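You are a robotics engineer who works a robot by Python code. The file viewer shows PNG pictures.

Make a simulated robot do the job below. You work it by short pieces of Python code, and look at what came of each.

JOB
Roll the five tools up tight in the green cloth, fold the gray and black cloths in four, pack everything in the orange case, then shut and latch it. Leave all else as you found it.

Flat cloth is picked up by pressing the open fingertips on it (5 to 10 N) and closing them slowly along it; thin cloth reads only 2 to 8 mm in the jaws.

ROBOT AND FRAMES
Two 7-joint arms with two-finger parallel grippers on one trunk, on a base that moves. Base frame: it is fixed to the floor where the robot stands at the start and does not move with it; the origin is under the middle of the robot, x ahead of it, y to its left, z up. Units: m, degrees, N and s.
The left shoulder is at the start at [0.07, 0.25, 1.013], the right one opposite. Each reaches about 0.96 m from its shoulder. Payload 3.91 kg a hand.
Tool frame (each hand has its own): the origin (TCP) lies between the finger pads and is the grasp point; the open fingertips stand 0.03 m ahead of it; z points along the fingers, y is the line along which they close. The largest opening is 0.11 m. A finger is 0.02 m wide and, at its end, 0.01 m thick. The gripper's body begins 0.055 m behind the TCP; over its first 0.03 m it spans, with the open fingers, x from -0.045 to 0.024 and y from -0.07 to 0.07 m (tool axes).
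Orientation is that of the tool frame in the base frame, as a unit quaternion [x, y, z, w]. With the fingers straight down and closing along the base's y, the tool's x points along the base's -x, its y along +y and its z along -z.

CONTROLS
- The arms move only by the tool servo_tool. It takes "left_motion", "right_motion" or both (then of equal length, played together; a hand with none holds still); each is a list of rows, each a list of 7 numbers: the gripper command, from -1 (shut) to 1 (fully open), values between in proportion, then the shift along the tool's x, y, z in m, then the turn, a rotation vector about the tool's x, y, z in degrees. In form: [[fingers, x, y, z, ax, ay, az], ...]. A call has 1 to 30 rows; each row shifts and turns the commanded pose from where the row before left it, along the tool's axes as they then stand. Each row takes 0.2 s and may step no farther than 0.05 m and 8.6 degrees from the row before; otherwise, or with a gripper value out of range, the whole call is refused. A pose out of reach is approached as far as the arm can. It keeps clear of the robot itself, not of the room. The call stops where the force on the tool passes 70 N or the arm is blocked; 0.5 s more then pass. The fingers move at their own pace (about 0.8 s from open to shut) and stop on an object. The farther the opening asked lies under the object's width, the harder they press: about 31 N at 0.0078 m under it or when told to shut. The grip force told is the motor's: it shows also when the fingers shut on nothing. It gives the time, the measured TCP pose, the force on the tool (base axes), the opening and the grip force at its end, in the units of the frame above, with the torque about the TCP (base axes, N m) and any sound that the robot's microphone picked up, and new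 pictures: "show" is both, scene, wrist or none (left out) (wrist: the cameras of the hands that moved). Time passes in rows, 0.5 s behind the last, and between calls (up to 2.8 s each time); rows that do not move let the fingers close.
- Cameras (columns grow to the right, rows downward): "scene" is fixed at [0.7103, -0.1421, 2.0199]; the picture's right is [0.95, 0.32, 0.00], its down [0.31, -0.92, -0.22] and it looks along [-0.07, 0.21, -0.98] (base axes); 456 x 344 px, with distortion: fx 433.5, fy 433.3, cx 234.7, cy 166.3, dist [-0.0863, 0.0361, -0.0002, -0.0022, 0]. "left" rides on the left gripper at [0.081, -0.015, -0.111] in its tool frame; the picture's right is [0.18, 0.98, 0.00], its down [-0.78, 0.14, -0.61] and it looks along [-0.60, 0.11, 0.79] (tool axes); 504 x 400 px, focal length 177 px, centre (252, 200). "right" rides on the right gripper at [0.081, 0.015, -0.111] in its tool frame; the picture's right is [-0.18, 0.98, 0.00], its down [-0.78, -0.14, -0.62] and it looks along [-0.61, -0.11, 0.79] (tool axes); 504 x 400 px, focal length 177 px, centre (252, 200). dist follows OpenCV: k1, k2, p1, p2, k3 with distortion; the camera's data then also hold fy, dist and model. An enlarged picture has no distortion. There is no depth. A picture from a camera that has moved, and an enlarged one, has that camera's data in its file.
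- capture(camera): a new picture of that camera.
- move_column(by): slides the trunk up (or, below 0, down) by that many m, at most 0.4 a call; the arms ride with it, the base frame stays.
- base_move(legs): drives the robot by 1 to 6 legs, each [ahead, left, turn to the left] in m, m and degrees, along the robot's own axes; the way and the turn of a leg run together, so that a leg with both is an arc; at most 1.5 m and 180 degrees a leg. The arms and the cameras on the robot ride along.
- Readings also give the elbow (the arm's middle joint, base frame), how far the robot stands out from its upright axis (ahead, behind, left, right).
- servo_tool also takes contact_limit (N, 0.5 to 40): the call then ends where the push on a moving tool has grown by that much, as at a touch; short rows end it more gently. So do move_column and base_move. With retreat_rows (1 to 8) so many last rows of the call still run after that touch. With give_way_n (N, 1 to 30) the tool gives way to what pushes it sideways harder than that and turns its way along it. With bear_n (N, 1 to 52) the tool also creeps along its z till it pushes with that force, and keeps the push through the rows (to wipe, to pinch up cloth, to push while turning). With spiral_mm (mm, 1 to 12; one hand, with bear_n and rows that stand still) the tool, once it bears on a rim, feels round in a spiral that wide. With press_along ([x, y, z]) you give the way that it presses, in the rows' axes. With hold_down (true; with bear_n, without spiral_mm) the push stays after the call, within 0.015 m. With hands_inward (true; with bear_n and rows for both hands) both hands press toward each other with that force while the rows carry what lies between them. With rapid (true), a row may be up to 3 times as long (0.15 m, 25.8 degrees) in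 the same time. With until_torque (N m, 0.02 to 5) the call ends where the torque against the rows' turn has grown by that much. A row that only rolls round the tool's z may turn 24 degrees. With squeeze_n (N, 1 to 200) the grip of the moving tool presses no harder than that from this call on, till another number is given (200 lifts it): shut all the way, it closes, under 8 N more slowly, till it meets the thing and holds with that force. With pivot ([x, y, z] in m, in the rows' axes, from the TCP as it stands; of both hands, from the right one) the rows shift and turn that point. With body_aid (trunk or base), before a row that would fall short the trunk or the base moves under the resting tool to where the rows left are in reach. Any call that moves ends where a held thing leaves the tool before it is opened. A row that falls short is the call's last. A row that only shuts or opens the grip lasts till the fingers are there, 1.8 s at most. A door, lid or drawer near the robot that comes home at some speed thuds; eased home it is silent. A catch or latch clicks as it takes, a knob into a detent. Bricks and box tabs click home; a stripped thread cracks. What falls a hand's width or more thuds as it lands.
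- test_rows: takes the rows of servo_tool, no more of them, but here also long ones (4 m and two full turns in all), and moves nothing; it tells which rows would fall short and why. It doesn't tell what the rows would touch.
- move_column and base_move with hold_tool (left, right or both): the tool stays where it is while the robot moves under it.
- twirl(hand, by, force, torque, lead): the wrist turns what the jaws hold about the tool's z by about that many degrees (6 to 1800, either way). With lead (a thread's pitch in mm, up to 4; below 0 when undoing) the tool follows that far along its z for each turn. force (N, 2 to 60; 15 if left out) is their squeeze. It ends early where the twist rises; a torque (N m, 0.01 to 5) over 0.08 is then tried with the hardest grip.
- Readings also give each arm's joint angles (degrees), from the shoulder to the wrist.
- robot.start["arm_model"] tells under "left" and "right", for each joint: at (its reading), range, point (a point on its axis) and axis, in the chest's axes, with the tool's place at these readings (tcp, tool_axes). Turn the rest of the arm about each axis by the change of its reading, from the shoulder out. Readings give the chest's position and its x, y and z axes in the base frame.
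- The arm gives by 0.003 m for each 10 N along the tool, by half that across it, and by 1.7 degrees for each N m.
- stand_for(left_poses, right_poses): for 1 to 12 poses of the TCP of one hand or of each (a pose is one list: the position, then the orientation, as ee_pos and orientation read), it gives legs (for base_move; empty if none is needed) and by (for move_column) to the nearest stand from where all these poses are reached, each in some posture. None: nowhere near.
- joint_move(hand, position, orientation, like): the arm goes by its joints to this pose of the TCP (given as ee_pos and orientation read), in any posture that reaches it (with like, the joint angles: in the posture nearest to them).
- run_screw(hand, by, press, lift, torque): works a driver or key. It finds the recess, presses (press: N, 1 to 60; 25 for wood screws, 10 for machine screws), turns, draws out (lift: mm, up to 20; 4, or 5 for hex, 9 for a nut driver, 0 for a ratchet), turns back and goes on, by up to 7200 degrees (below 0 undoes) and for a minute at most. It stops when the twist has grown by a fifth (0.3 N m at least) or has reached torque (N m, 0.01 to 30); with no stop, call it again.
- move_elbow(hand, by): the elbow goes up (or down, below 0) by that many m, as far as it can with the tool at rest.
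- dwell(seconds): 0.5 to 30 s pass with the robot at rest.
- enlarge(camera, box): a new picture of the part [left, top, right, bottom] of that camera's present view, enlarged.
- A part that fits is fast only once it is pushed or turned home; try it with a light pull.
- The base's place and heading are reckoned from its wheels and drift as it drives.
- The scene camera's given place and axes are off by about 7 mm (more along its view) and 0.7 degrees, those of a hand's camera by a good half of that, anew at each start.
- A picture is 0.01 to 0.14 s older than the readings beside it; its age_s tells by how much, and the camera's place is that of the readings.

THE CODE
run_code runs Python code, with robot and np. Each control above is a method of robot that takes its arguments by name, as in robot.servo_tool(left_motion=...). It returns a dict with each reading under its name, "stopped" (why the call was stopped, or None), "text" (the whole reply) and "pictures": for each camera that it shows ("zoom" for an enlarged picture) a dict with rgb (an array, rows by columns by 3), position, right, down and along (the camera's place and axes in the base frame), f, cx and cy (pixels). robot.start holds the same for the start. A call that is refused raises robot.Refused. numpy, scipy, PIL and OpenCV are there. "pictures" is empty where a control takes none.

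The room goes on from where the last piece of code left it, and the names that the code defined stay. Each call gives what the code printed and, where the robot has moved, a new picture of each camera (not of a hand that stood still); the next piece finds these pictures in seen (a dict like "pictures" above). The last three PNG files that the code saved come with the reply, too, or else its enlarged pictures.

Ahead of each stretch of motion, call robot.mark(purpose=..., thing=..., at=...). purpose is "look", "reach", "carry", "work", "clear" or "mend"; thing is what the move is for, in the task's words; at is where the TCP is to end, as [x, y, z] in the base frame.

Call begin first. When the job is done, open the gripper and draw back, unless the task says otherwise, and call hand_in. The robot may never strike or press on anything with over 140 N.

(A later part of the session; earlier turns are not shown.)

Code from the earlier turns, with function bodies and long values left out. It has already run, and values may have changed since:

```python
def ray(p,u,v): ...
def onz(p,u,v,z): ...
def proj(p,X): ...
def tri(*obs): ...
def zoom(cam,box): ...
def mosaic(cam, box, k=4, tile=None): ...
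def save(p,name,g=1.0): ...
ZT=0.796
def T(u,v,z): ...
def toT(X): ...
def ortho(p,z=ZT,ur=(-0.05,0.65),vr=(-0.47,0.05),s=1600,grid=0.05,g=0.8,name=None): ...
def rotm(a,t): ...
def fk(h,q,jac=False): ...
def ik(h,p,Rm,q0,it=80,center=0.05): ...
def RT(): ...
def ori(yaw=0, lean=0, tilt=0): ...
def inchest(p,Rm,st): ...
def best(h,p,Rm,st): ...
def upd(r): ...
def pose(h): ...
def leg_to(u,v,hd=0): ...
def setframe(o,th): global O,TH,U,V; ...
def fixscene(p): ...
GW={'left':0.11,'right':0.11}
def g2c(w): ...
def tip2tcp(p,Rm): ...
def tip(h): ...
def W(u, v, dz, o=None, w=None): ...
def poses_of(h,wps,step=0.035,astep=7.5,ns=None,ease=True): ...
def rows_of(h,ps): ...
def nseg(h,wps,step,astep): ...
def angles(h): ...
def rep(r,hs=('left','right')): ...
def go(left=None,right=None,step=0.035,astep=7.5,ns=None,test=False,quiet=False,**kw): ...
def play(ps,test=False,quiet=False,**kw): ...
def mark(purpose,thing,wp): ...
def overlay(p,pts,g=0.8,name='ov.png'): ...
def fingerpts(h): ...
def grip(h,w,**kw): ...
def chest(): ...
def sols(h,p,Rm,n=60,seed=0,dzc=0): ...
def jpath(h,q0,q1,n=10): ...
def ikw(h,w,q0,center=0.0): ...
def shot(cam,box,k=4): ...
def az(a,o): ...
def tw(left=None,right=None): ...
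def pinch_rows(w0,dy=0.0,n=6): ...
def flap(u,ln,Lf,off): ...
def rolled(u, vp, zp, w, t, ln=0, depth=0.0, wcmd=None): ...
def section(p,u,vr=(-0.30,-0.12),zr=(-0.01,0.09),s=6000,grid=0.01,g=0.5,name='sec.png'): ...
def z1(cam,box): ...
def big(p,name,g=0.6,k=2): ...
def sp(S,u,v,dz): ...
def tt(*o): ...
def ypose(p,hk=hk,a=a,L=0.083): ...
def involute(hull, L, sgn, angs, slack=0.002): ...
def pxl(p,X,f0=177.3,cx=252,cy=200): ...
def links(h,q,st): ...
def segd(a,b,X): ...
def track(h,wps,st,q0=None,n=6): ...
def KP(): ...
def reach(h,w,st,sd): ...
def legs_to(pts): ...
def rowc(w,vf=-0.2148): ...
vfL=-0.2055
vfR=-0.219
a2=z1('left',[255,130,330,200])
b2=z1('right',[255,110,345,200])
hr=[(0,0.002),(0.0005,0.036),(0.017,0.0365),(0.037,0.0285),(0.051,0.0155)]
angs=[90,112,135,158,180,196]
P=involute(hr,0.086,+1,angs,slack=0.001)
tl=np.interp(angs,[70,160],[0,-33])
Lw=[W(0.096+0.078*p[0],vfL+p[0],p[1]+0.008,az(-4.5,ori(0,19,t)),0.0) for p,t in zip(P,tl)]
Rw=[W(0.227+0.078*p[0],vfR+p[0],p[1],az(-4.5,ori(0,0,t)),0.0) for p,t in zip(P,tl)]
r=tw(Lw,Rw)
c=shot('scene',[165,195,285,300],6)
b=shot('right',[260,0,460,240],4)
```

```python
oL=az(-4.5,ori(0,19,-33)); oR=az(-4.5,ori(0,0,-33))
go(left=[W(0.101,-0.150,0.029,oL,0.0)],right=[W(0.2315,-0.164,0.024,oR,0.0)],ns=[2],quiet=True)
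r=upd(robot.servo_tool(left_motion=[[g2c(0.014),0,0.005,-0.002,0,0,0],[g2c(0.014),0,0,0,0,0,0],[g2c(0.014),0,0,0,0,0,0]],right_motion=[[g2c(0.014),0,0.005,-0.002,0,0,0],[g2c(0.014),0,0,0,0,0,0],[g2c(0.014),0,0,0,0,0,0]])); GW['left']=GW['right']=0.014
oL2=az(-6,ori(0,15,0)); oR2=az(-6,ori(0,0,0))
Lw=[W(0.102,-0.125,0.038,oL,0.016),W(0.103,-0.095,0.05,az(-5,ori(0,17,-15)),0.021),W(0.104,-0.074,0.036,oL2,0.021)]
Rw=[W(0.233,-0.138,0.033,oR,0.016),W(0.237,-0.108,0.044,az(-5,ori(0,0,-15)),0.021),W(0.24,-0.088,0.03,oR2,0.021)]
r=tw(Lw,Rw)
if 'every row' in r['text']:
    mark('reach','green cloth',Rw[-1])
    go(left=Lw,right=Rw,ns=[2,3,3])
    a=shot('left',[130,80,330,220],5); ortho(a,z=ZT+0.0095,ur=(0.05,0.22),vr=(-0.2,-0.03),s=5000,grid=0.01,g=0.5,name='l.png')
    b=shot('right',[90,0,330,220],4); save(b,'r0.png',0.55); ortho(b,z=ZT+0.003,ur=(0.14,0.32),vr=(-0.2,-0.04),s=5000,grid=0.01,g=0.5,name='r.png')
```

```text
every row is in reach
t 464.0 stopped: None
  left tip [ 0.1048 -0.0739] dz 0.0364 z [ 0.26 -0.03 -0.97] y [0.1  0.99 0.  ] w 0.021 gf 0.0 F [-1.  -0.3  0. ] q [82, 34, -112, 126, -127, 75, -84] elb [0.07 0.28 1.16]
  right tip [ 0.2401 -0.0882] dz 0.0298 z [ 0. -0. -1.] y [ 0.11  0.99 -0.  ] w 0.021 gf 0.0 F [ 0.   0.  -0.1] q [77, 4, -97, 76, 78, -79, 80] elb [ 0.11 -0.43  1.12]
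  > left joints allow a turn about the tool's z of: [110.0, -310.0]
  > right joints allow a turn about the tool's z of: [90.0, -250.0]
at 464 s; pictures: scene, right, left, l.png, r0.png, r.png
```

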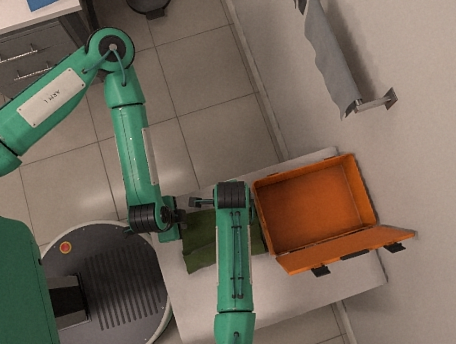

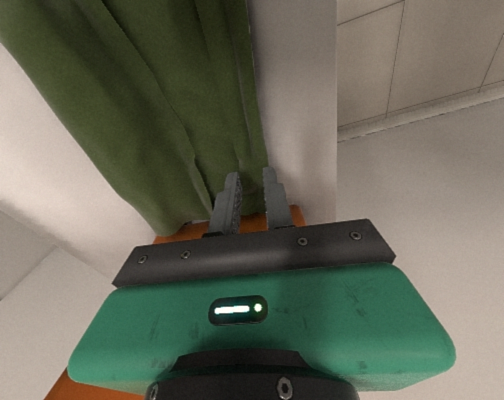

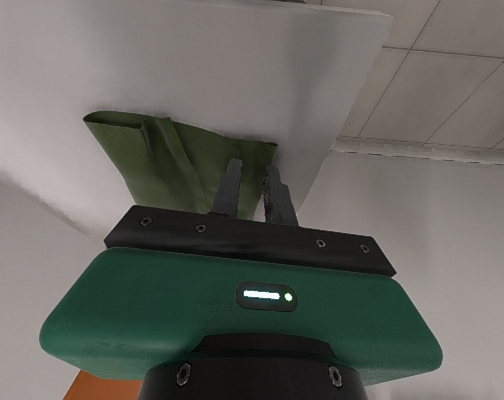

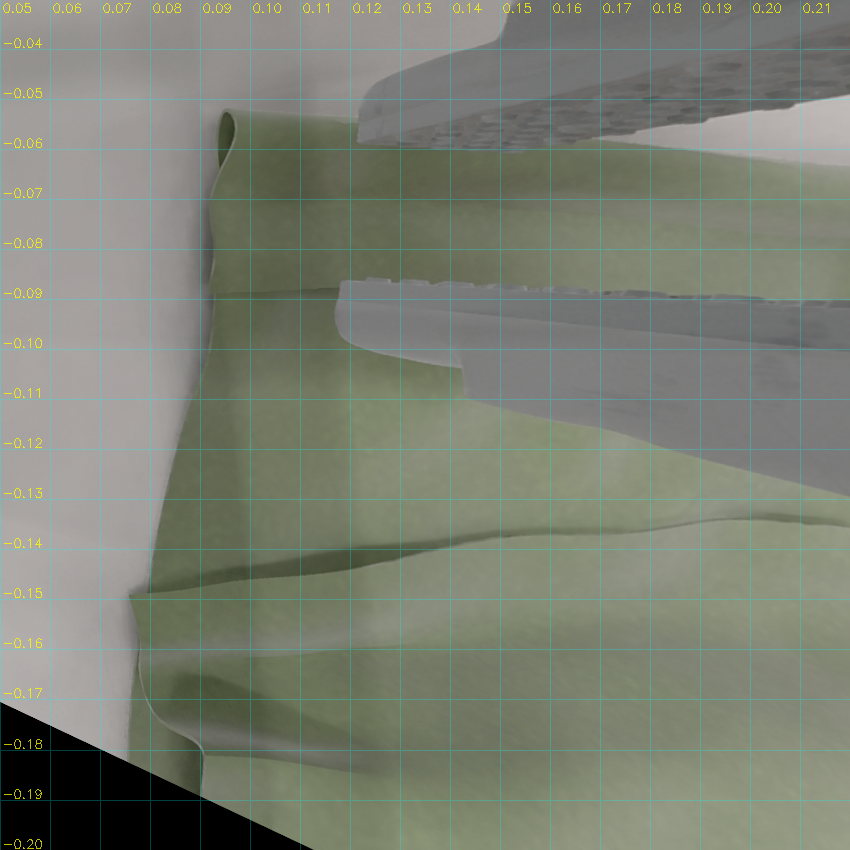

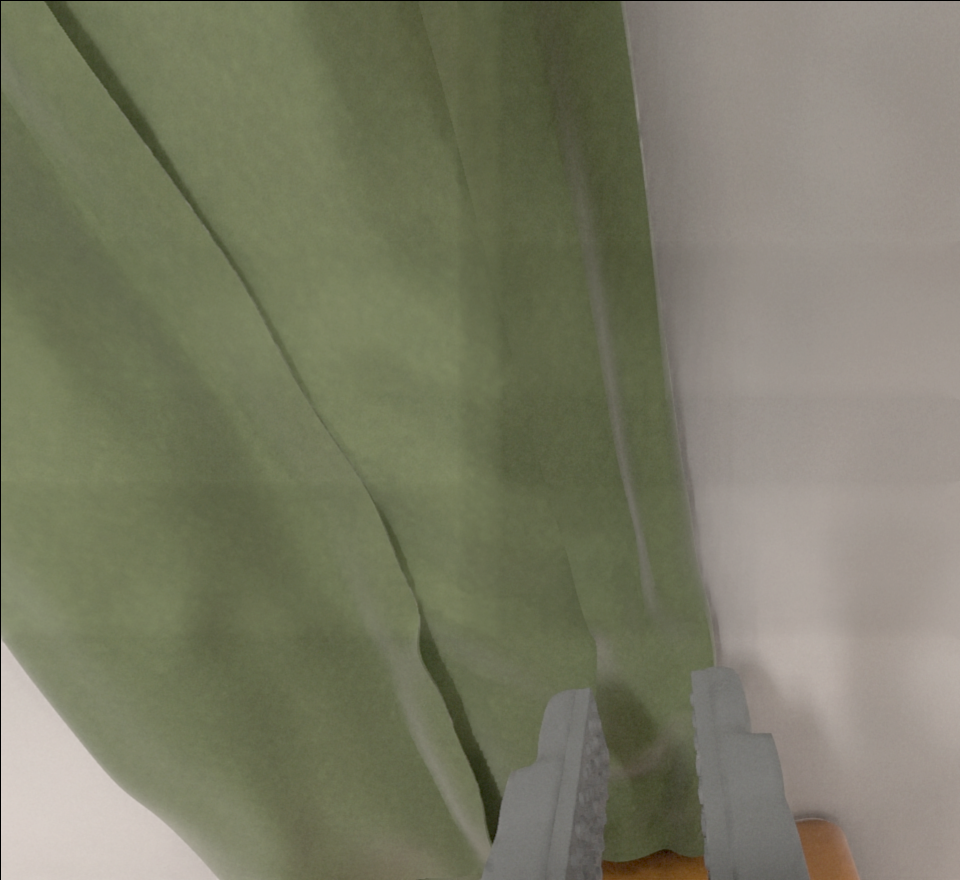

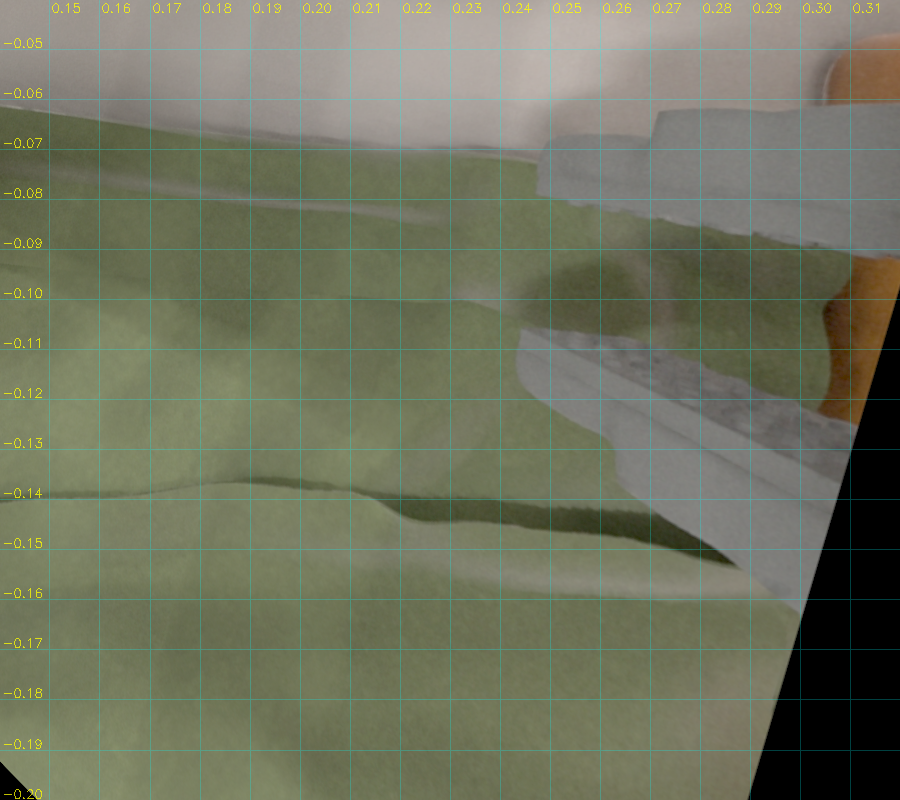

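```python
Lw=[W(0.108,-0.0725,0.0145,oL2,0.021)]; Rw=[W(0.238,-0.0865,0.0065,oR2,0.021)]
mark('reach','green cloth',Rw[-1])
go(left=Lw,right=Rw,ns=[3],quiet=True)
still=[[g2c(0.021),0,0,0,0,0,0]]*4
r=upd(robot.servo_tool(left_motion=still,right_motion=still,bear_n=6)); rep(r)
r=upd(robot.servo_tool(left_motion=pinch_rows(0.021,0.3,5),right_motion=pinch_rows(0.021,0.3,5),bear_n=6,squeeze_n=20)); GW['left']=GW['right']=0.0; rep(r)
a=z1('left',[200,120,310,210]); big(a,'l.png',0.55,2)
b=z1('right',[190,110,320,210]); big(b,'r.png',0.55,2)
```

```text
t 466.0 stopped: None
  left tip [ 0.1093 -0.073 ] dz 0.0102 z [ 0.26 -0.02 -0.97] y [0.1  0.99 0.  ] w 0.021 gf 0.1 F [-1.4  1.1  7.2] q [80, 34, -113, 123, -130, 73, -85] elb [0.07 0.28 1.14]
  right tip [ 0.2375 -0.0858] dz 0.0018 z [-0.  0. -1.] y [0.1 1.  0. ] w 0.021 gf 0.0 F [ 0.3 -0.8  5.7] q [74, 3, -98, 74, 77, -78, 78] elb [ 0.11 -0.43  1.1 ]
  > left joints allow a turn about the tool's z of: [110.0, -310.0]
  > right joints allow a turn about the tool's z of: [120.0, -250.0]
t 469.4 stopped: None
  left tip [ 0.1096 -0.0706] dz 0.0106 z [ 0.26 -0.03 -0.97] y [ 0.11  0.99 -0.  ] w 0.0018 gf 18.9 F [-0.4 -0.8  6. ] q [80, 34, -113, 124, -130, 72, -86] elb [0.07 0.28 1.14]
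  right tip [ 0.2372 -0.0829] dz 0.0018 z [-0.  0. -1.] y [0.1 1.  0. ] w 0.0018 gf 20.5 F [-0.9 -0.6  6.6] q [74, 3, -98, 74, 77, -78, 79] elb [ 0.11 -0.42  1.1 ]
  > left joints allow a turn about the tool's z of: [110.0, -310.0]
  > right joints allow a turn about the tool's z of: [120.0, -250.0]
at 469 s; pictures: scene, right, left, l.png, r.png
```

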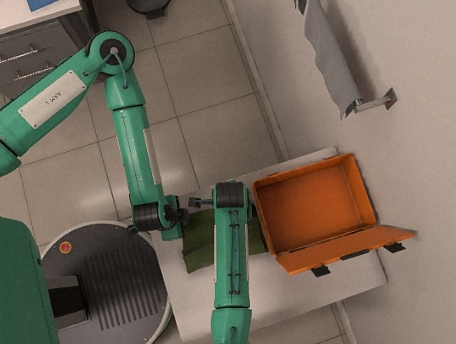

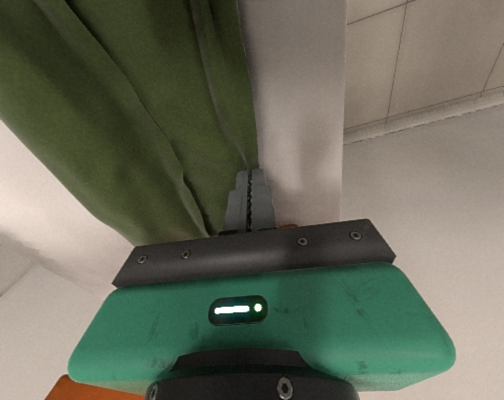

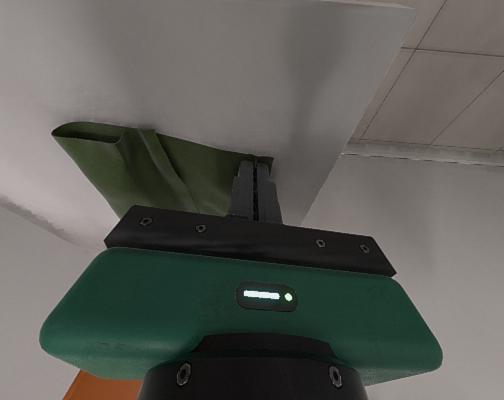

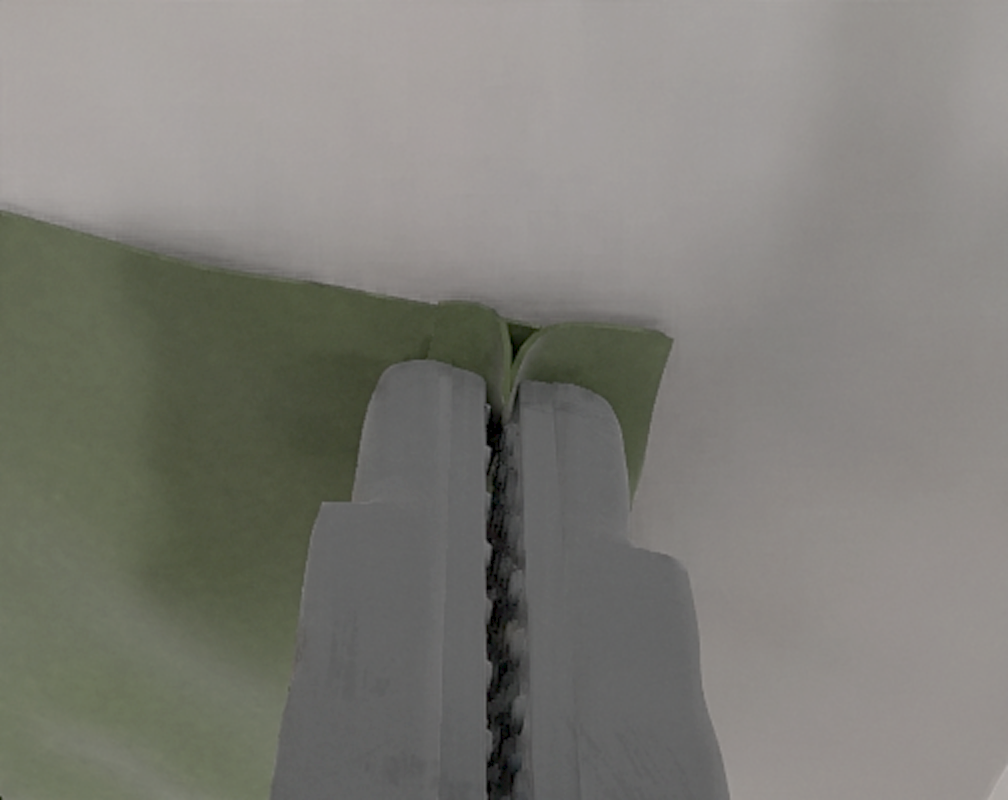

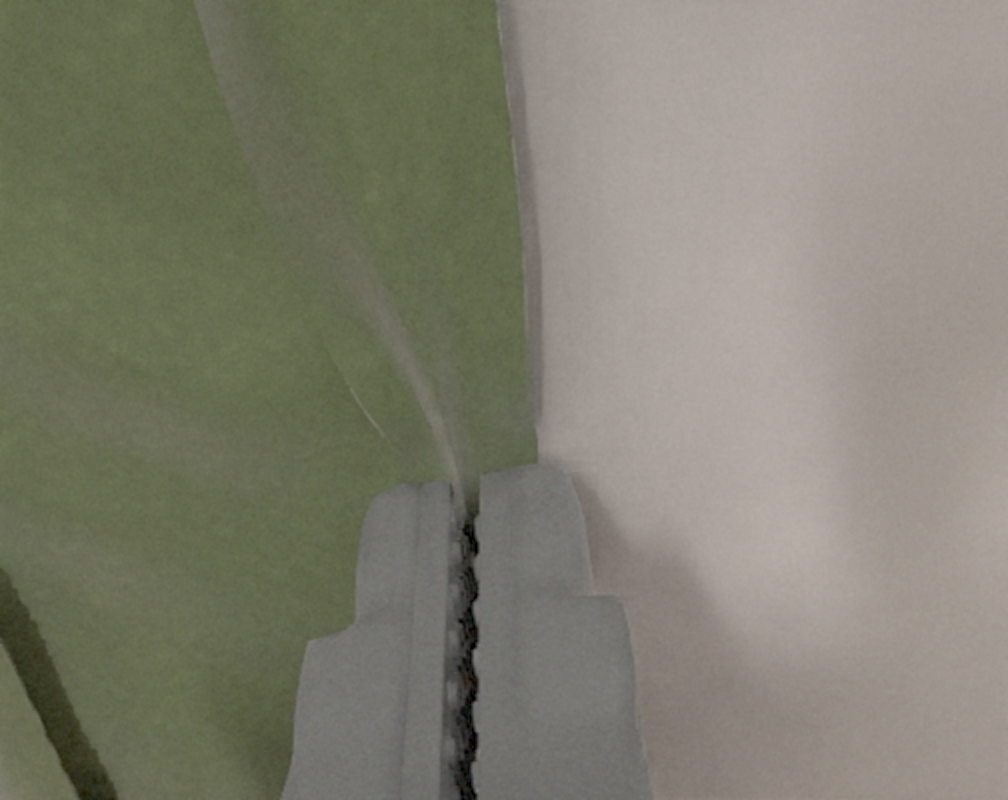

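```python
hr2=[(0,0.001),(0.0,0.017),(-0.014,0.031),(-0.034,0.039),(-0.051,0.0385),(-0.053,0.002)]
angs=[14,32,50,70,90,110,130,150,170]
vrL=-0.155; vrR=-0.170
PL=involute(hr2,0.111,-1,angs,slack=0.002); PR=involute(hr2,0.106,-1,angs,slack=0.002); print(np.round(PL,4),np.round(PR,4))
PL[0]=(0.098,0.022); PR[0]=(0.094,0.022)
tl=np.interp(angs,[0,45,170],[0,0,35]); le=np.interp(angs,[0,30],[15,20])
Lw=[W(0.1096+0.085*(p[0]-0.085),vrL+p[0],p[1]+0.008,az(-5,ori(0,l,t)),0.0) for p,t,l in zip(PL,tl,le)]
Rw=[W(0.2372+0.085*(p[0]-0.087),vrR+p[0],p[1],az(-5,ori(0,0,t)),0.0) for p,t in zip(PR,tl)]
r=tw(Lw,Rw)
if 'every row' in r['text']:
    mark('work','green cloth',Rw[-1])
    go(left=Lw,right=Rw,ns=[2]*len(Lw))
    a2=z1('left',[240,80,340,160]); section(a2,0.078,vr=(-0.27,-0.13),zr=(-0.02,0.08),name='l.png')
    b=z1('right',[150,0,400,240]); big(b,'r.png',0.6,2)
    c=shot('scene',[170,215,290,310],6); ortho(c,z=ZT+0.015,ur=(0.04,0.32),vr=(-0.30,-0.12),s=3600,grid=0.01,g=0.6,name='s.png')
```

```text
[[ 0.1058  0.0274]
 [ 0.0924  0.0588]
 [ 0.0701  0.0845]
 [ 0.0373  0.1034]
 [ 0.      0.11  ]
 [-0.0318  0.1044]
 [-0.0598  0.0882]
 [-0.0774  0.0676]
 [-0.0849  0.048 ]] [[ 0.1009  0.0262]
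 [ 0.0882  0.0561]
 [ 0.0668  0.0807]
 [ 0.0356  0.0987]
 [ 0.      0.105 ]
 [-0.0301  0.0997]
 [-0.0566  0.0844]
 [-0.0731  0.0651]
 [-0.08    0.0471]]
every row is in reach
t 474.2 stopped: None
  left tip [ 0.0956 -0.2391] dz 0.0526 z [ 0.39  0.51 -0.77] y [0.07 0.81 0.58] w 0.0018 gf 18.7 F [-0.8 -0.6 -0.6] q [86, -13, -117, 96, -107, 104, -78] elb [ 0.11 -0.03  1.18]
  right tip [ 0.2234 -0.2501] dz 0.0452 z [ 0.05  0.57 -0.82] y [0.07 0.81 0.58] w 0.0018 gf 19.9 F [-0.4  0.4 -0.2] q [64, 42, -83, 101, 87, -52, 56] elb [ 0.   -0.68  1.08]
  > left joints allow a turn about the tool's z of: [90.0, -250.0]
  > right joints allow a turn about the tool's z of: [110.0, -220.0]
at 474 s; pictures: scene, right, left, l.png, r.png, s.png
```

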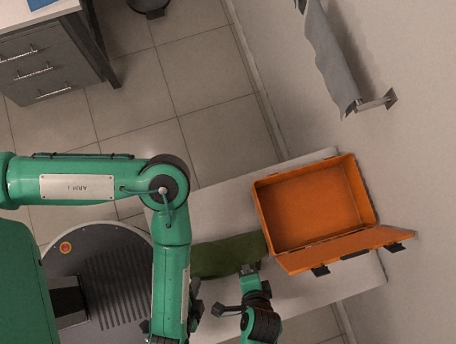

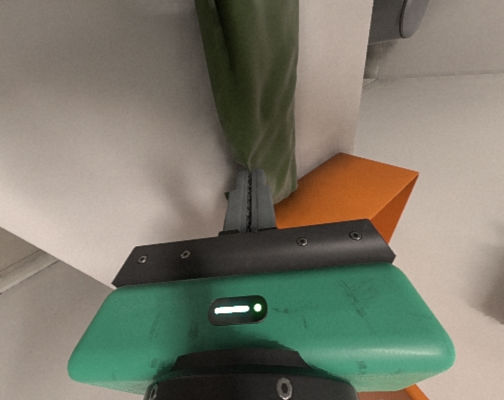

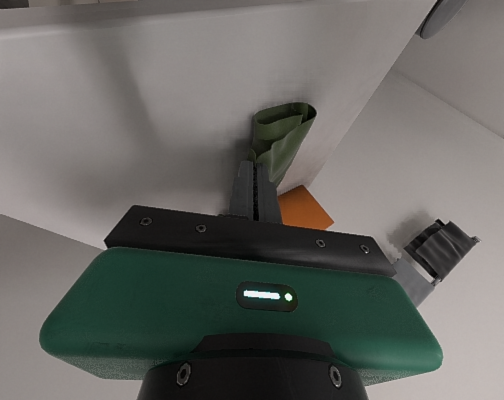

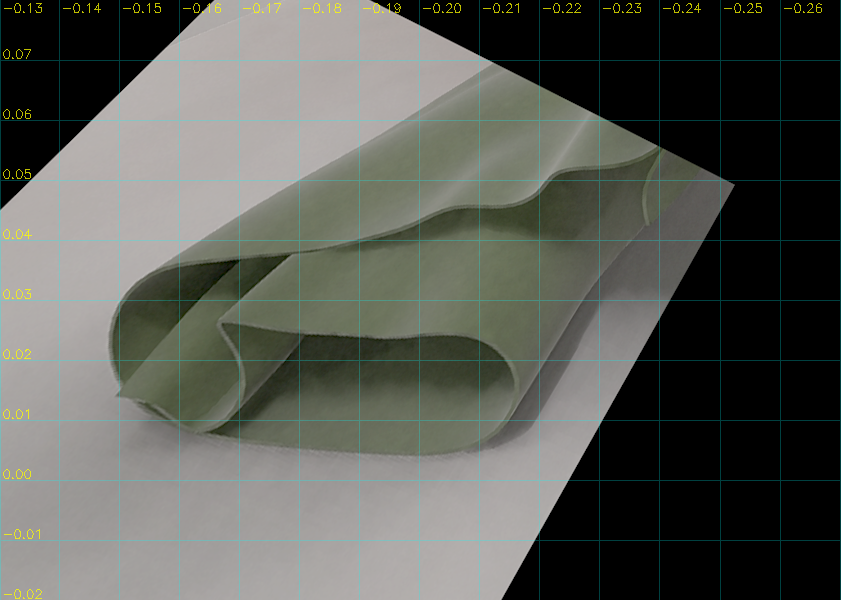

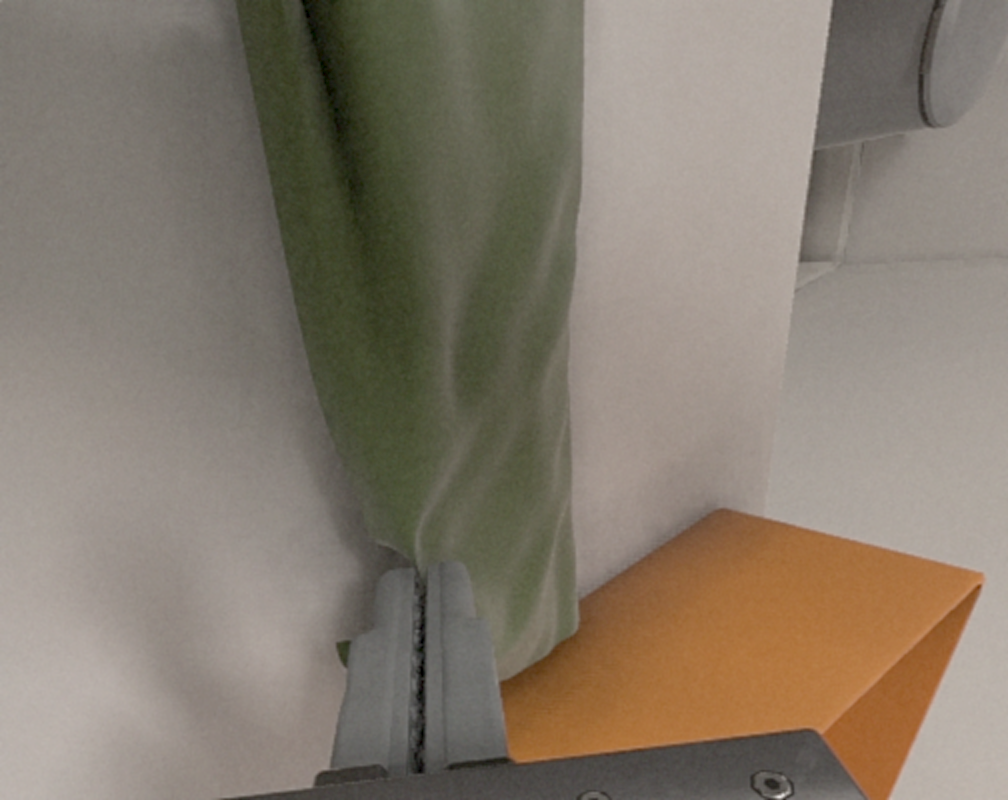

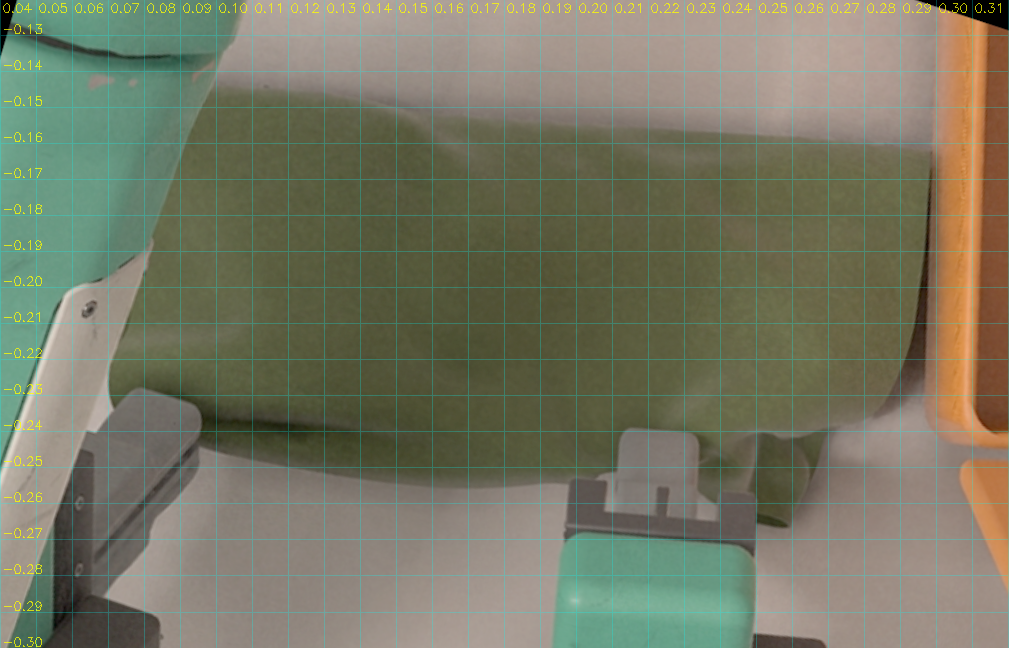

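```python
oL=az(-5,ori(0,20,36)); oR=az(-5,ori(0,0,36))
Lw=[W(0.093,-0.254,0.038+0.008,oL,0.0)]; Rw=[W(0.2235,-0.265,0.038,oR,0.0)]
mark('work','green cloth',Rw[-1])
go(left=Lw,right=Rw,ns=[5])
a2=z1('left',[245,80,345,160]); section(a2,0.078,vr=(-0.27,-0.13),zr=(-0.02,0.08),name='l.png')
b=z1('right',[150,0,400,240]); big(b,'r.png',0.6,2)
c=shot('scene',[170,215,290,310],6); ortho(c,z=ZT+0.015,ur=(0.04,0.32),vr=(-0.30,-0.12),s=3600,grid=0.01,g=0.6,name='s.png')
```

```text
t 475.6 stopped: None
  left tip [ 0.0935 -0.2539] dz 0.0451 z [ 0.38  0.52 -0.76] y [0.07 0.81 0.59] w 0.0018 gf 18.2 F [-0.2 -0.2 -0.6] q [85, -16, -117, 93, -107, 104, -79] elb [ 0.11 -0.05  1.17]
  right tip [ 0.2232 -0.2649] dz 0.0378 z [ 0.05  0.58 -0.81] y [0.07 0.81 0.58] w 0.0018 gf 20.1 F [-0.5  0.7 -0.3] q [62, 44, -82, 101, 89, -52, 53] elb [-0.01 -0.69  1.07]
  > left joints allow a turn about the tool's z of: [90.0, -250.0]
  > right joints allow a turn about the tool's z of: [120.0, -220.0]
at 476 s; pictures: scene, right, left, l.png, r.png, s.png
```

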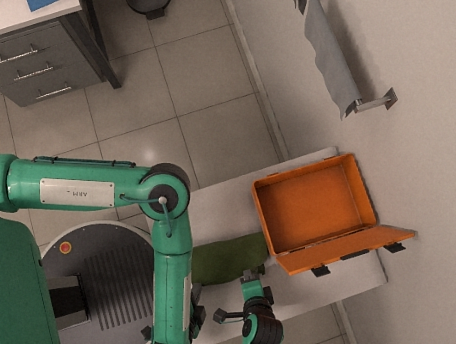

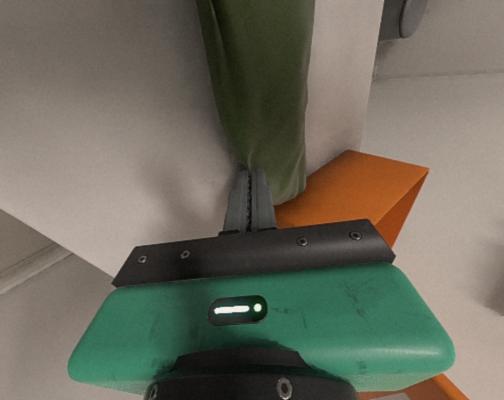

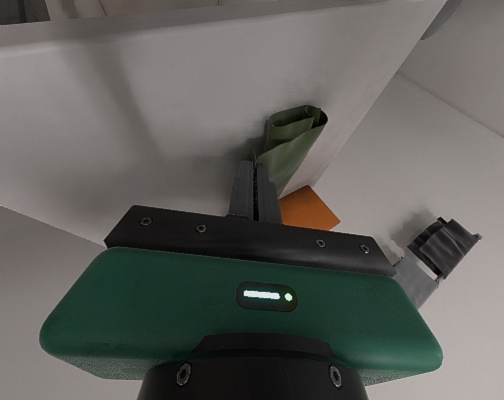

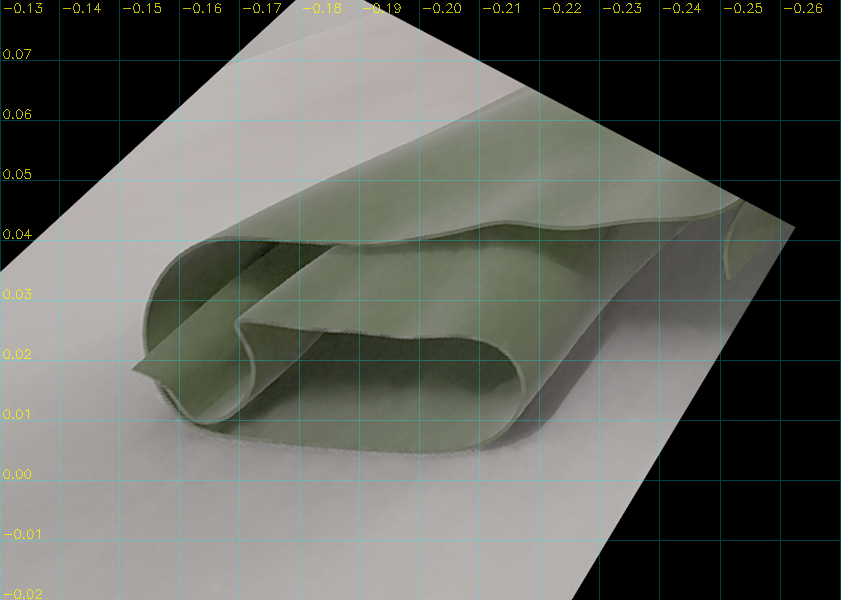

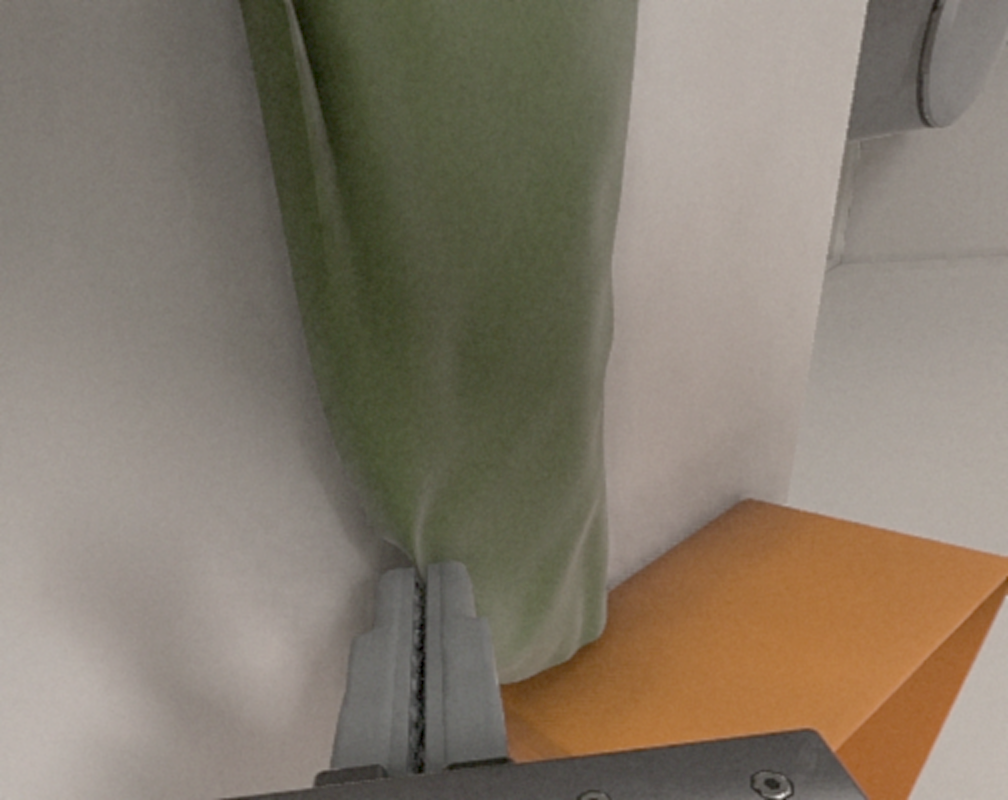

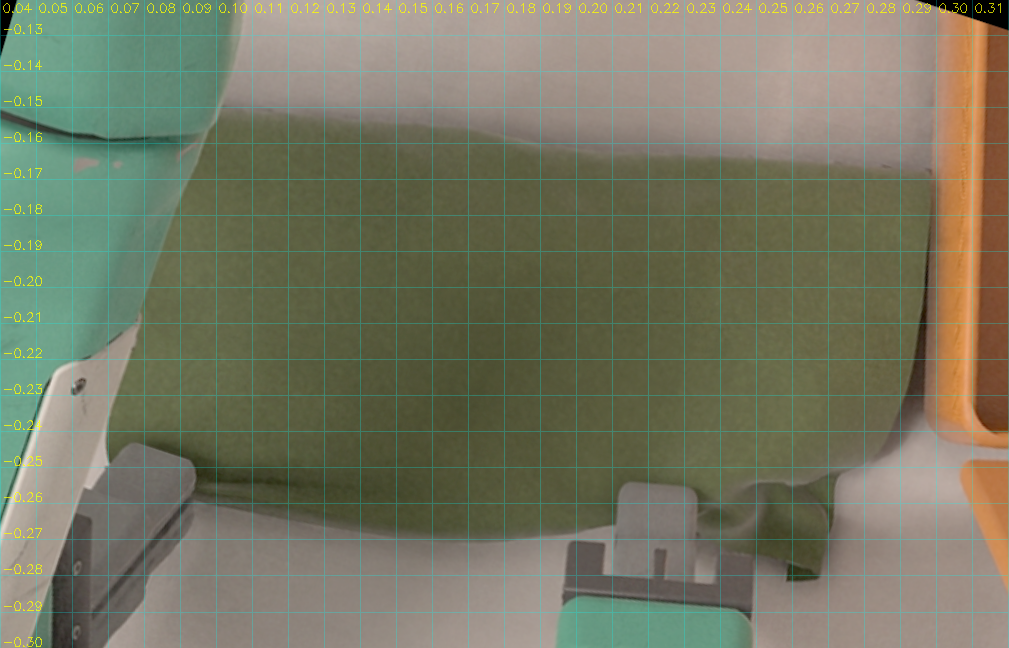

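```python
Lw=[W(0.091,-0.266,0.030+0.008,oL,0.0)]; Rw=[W(0.2235,-0.276,0.030,oR,0.0)]
mark('work','green cloth',Rw[-1])
go(left=Lw,right=Rw,ns=[4])
a2=z1('left',[255,80,355,160]); section(a2,0.078,vr=(-0.27,-0.13),zr=(-0.02,0.08),name='l.png')
b=z1('right',[150,0,400,240]); big(b,'r.png',0.6,2)
c=shot('scene',[170,215,290,310],6); ortho(c,z=ZT+0.015,ur=(0.04,0.32),vr=(-0.30,-0.12),s=3600,grid=0.01,g=0.6,name='s.png')
```

```text
t 476.8 stopped: None
  left tip [ 0.0914 -0.2665] dz 0.0387 z [ 0.39  0.52 -0.76] y [0.07 0.81 0.59] w 0.0018 gf 19.2 F [ 1.  -0.5 -0.4] q [84, -17, -117, 90, -107, 104, -79] elb [ 0.1  -0.06  1.16]
  right tip [ 0.2232 -0.2759] dz 0.0296 z [ 0.05  0.59 -0.81] y [0.07 0.8  0.59] w 0.0018 gf 19.5 F [-2.2  0.7  0.1] q [61, 45, -82, 100, 90, -51, 51] elb [-0.01 -0.69  1.07]
  > left joints allow a turn about the tool's z of: [90.0, -250.0]
  > right joints allow a turn about the tool's z of: [120.0, -220.0]
at 477 s; pictures: scene, right, left, l.png, r.png, s.png
```

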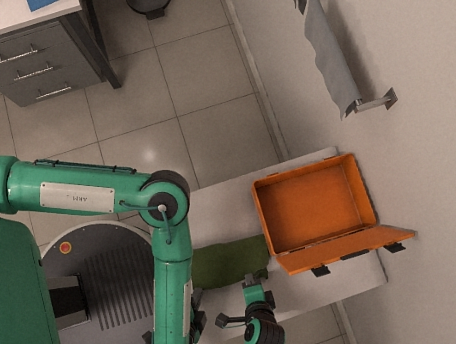

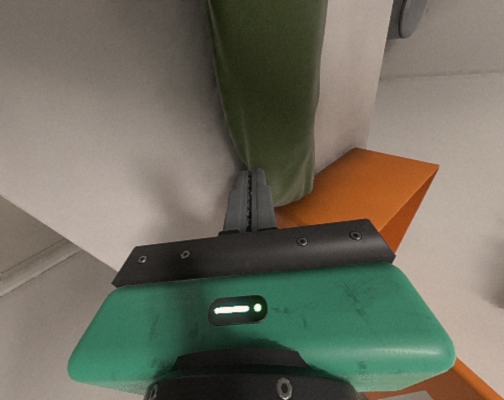

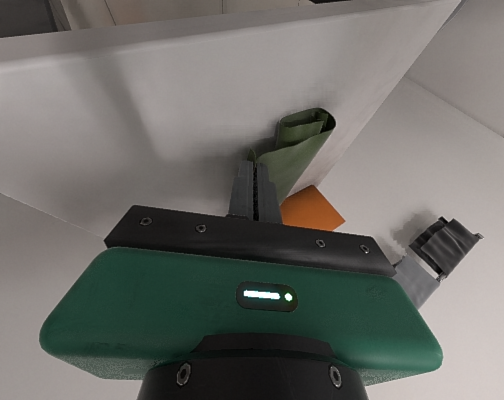

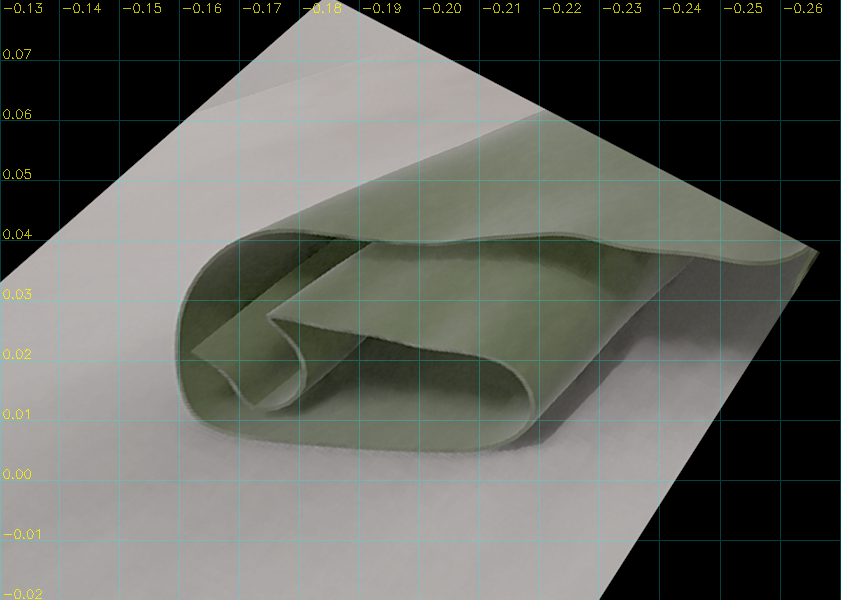

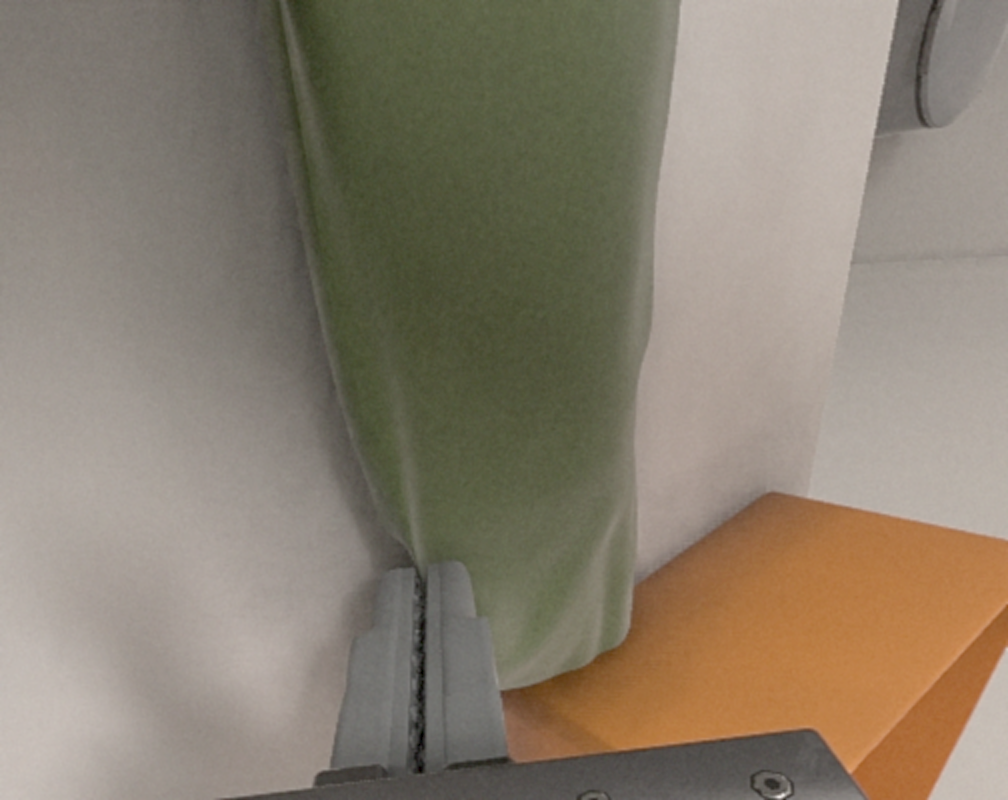

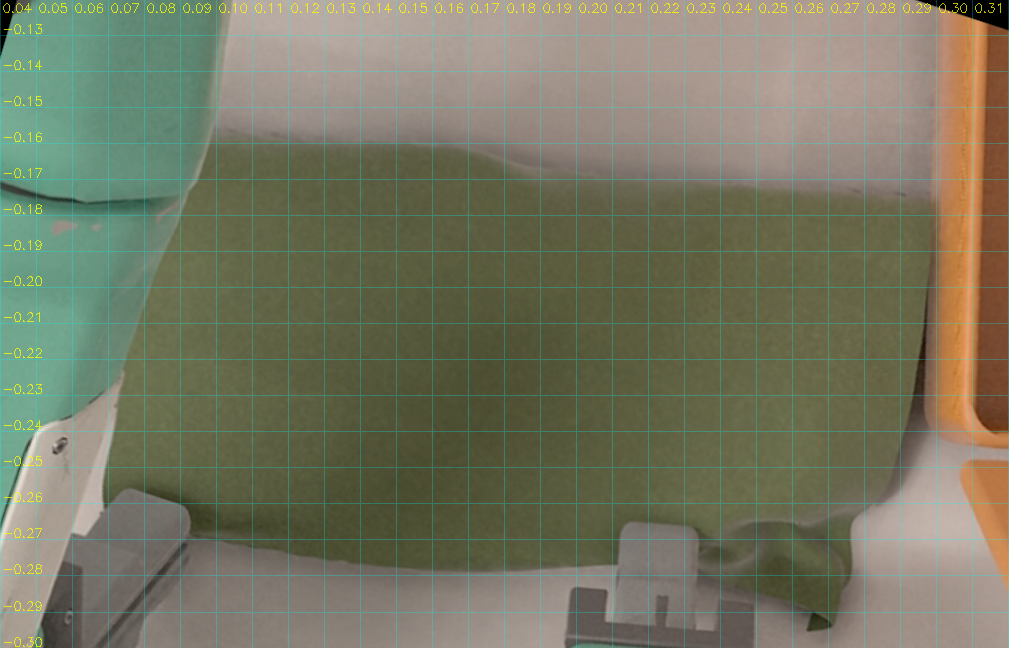

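```python
Lw=[W(0.0925,-0.2645,0.0215,oL,0.0)]; Rw=[W(0.2232,-0.274,0.014,oR,0.0)]
mark('work','green cloth',Rw[-1])
go(left=Lw,right=Rw,ns=[3],quiet=True)
rows=[[g2c(0.014),0,0,-0.001,0,0,0],[g2c(0.014),0,0,0,0,0,0],[g2c(0.014),0,0,0,0,0,0]]
r=upd(robot.servo_tool(left_motion=rows,right_motion=rows)); GW['left']=GW['right']=0.014
Lw=[W(0.09,-0.295,0.027,oL,0.016),W(0.08,-0.295,0.085,az(-3,ori(0,18,24)),0.02),W(0.07,-0.17,0.15,ori(0,15,5),0.02),W(0.09,0.0,0.17,ori(0,15,-10),0.02)]
Rw=[W(0.2205,-0.305,0.02,oR,0.016),W(0.2205,-0.305,0.06,az(-5,ori(0,0,28)),0.03),W(0.215,-0.28,0.085,az(-5,ori(0,0,15)),0.06),W(0.185,-0.20,0.085,az(-5,ori(0,0,0)),0.08)]
r=tw(Lw,Rw)
if 'every row' in r['text']:
    mark('clear','green cloth',Lw[-1])
    go(left=Lw,right=Rw,ns=[3,3,5,5])
    b=shot('right',[130,0,380,240],4); save(b,'r.png',0.6); ortho(b,z=ZT+0.015,ur=(0.05,0.31),vr=(-0.30,-0.14),s=4000,grid=0.01,g=0.6,name='o.png')
    a=z1('left',[20,40,200,200]); big(a,'l.png',0.6,2)
```

```text
every row is in reach
t 483.1 stopped: None
  left tip [0.0893 0.0017] dz 0.1690 z [ 0.26 -0.18 -0.95] y [ 0.    0.98 -0.18] w 0.0198 gf 0.0 F [-0.9 -0.1 -0.5] q [90, 57, -98, 140, -111, 73, -93] elb [-0.04  0.4   1.21]
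  right tip [ 0.1853 -0.1983] dz 0.0857 z [-0.  0. -1.] y [0.09 1.   0.  ] w 0.0798 gf 0.0 F [-0.5  0.2 -0.2] q [79, 22, -93, 101, 78, -85, 85] elb [ 0.09 -0.56  1.14]
  > left joints allow a turn about the tool's z of: [80.0, -270.0]
  > right joints allow a turn about the tool's z of: [90.0, -250.0]
at 483 s; pictures: scene, right, left, r.png, o.png, l.png
```

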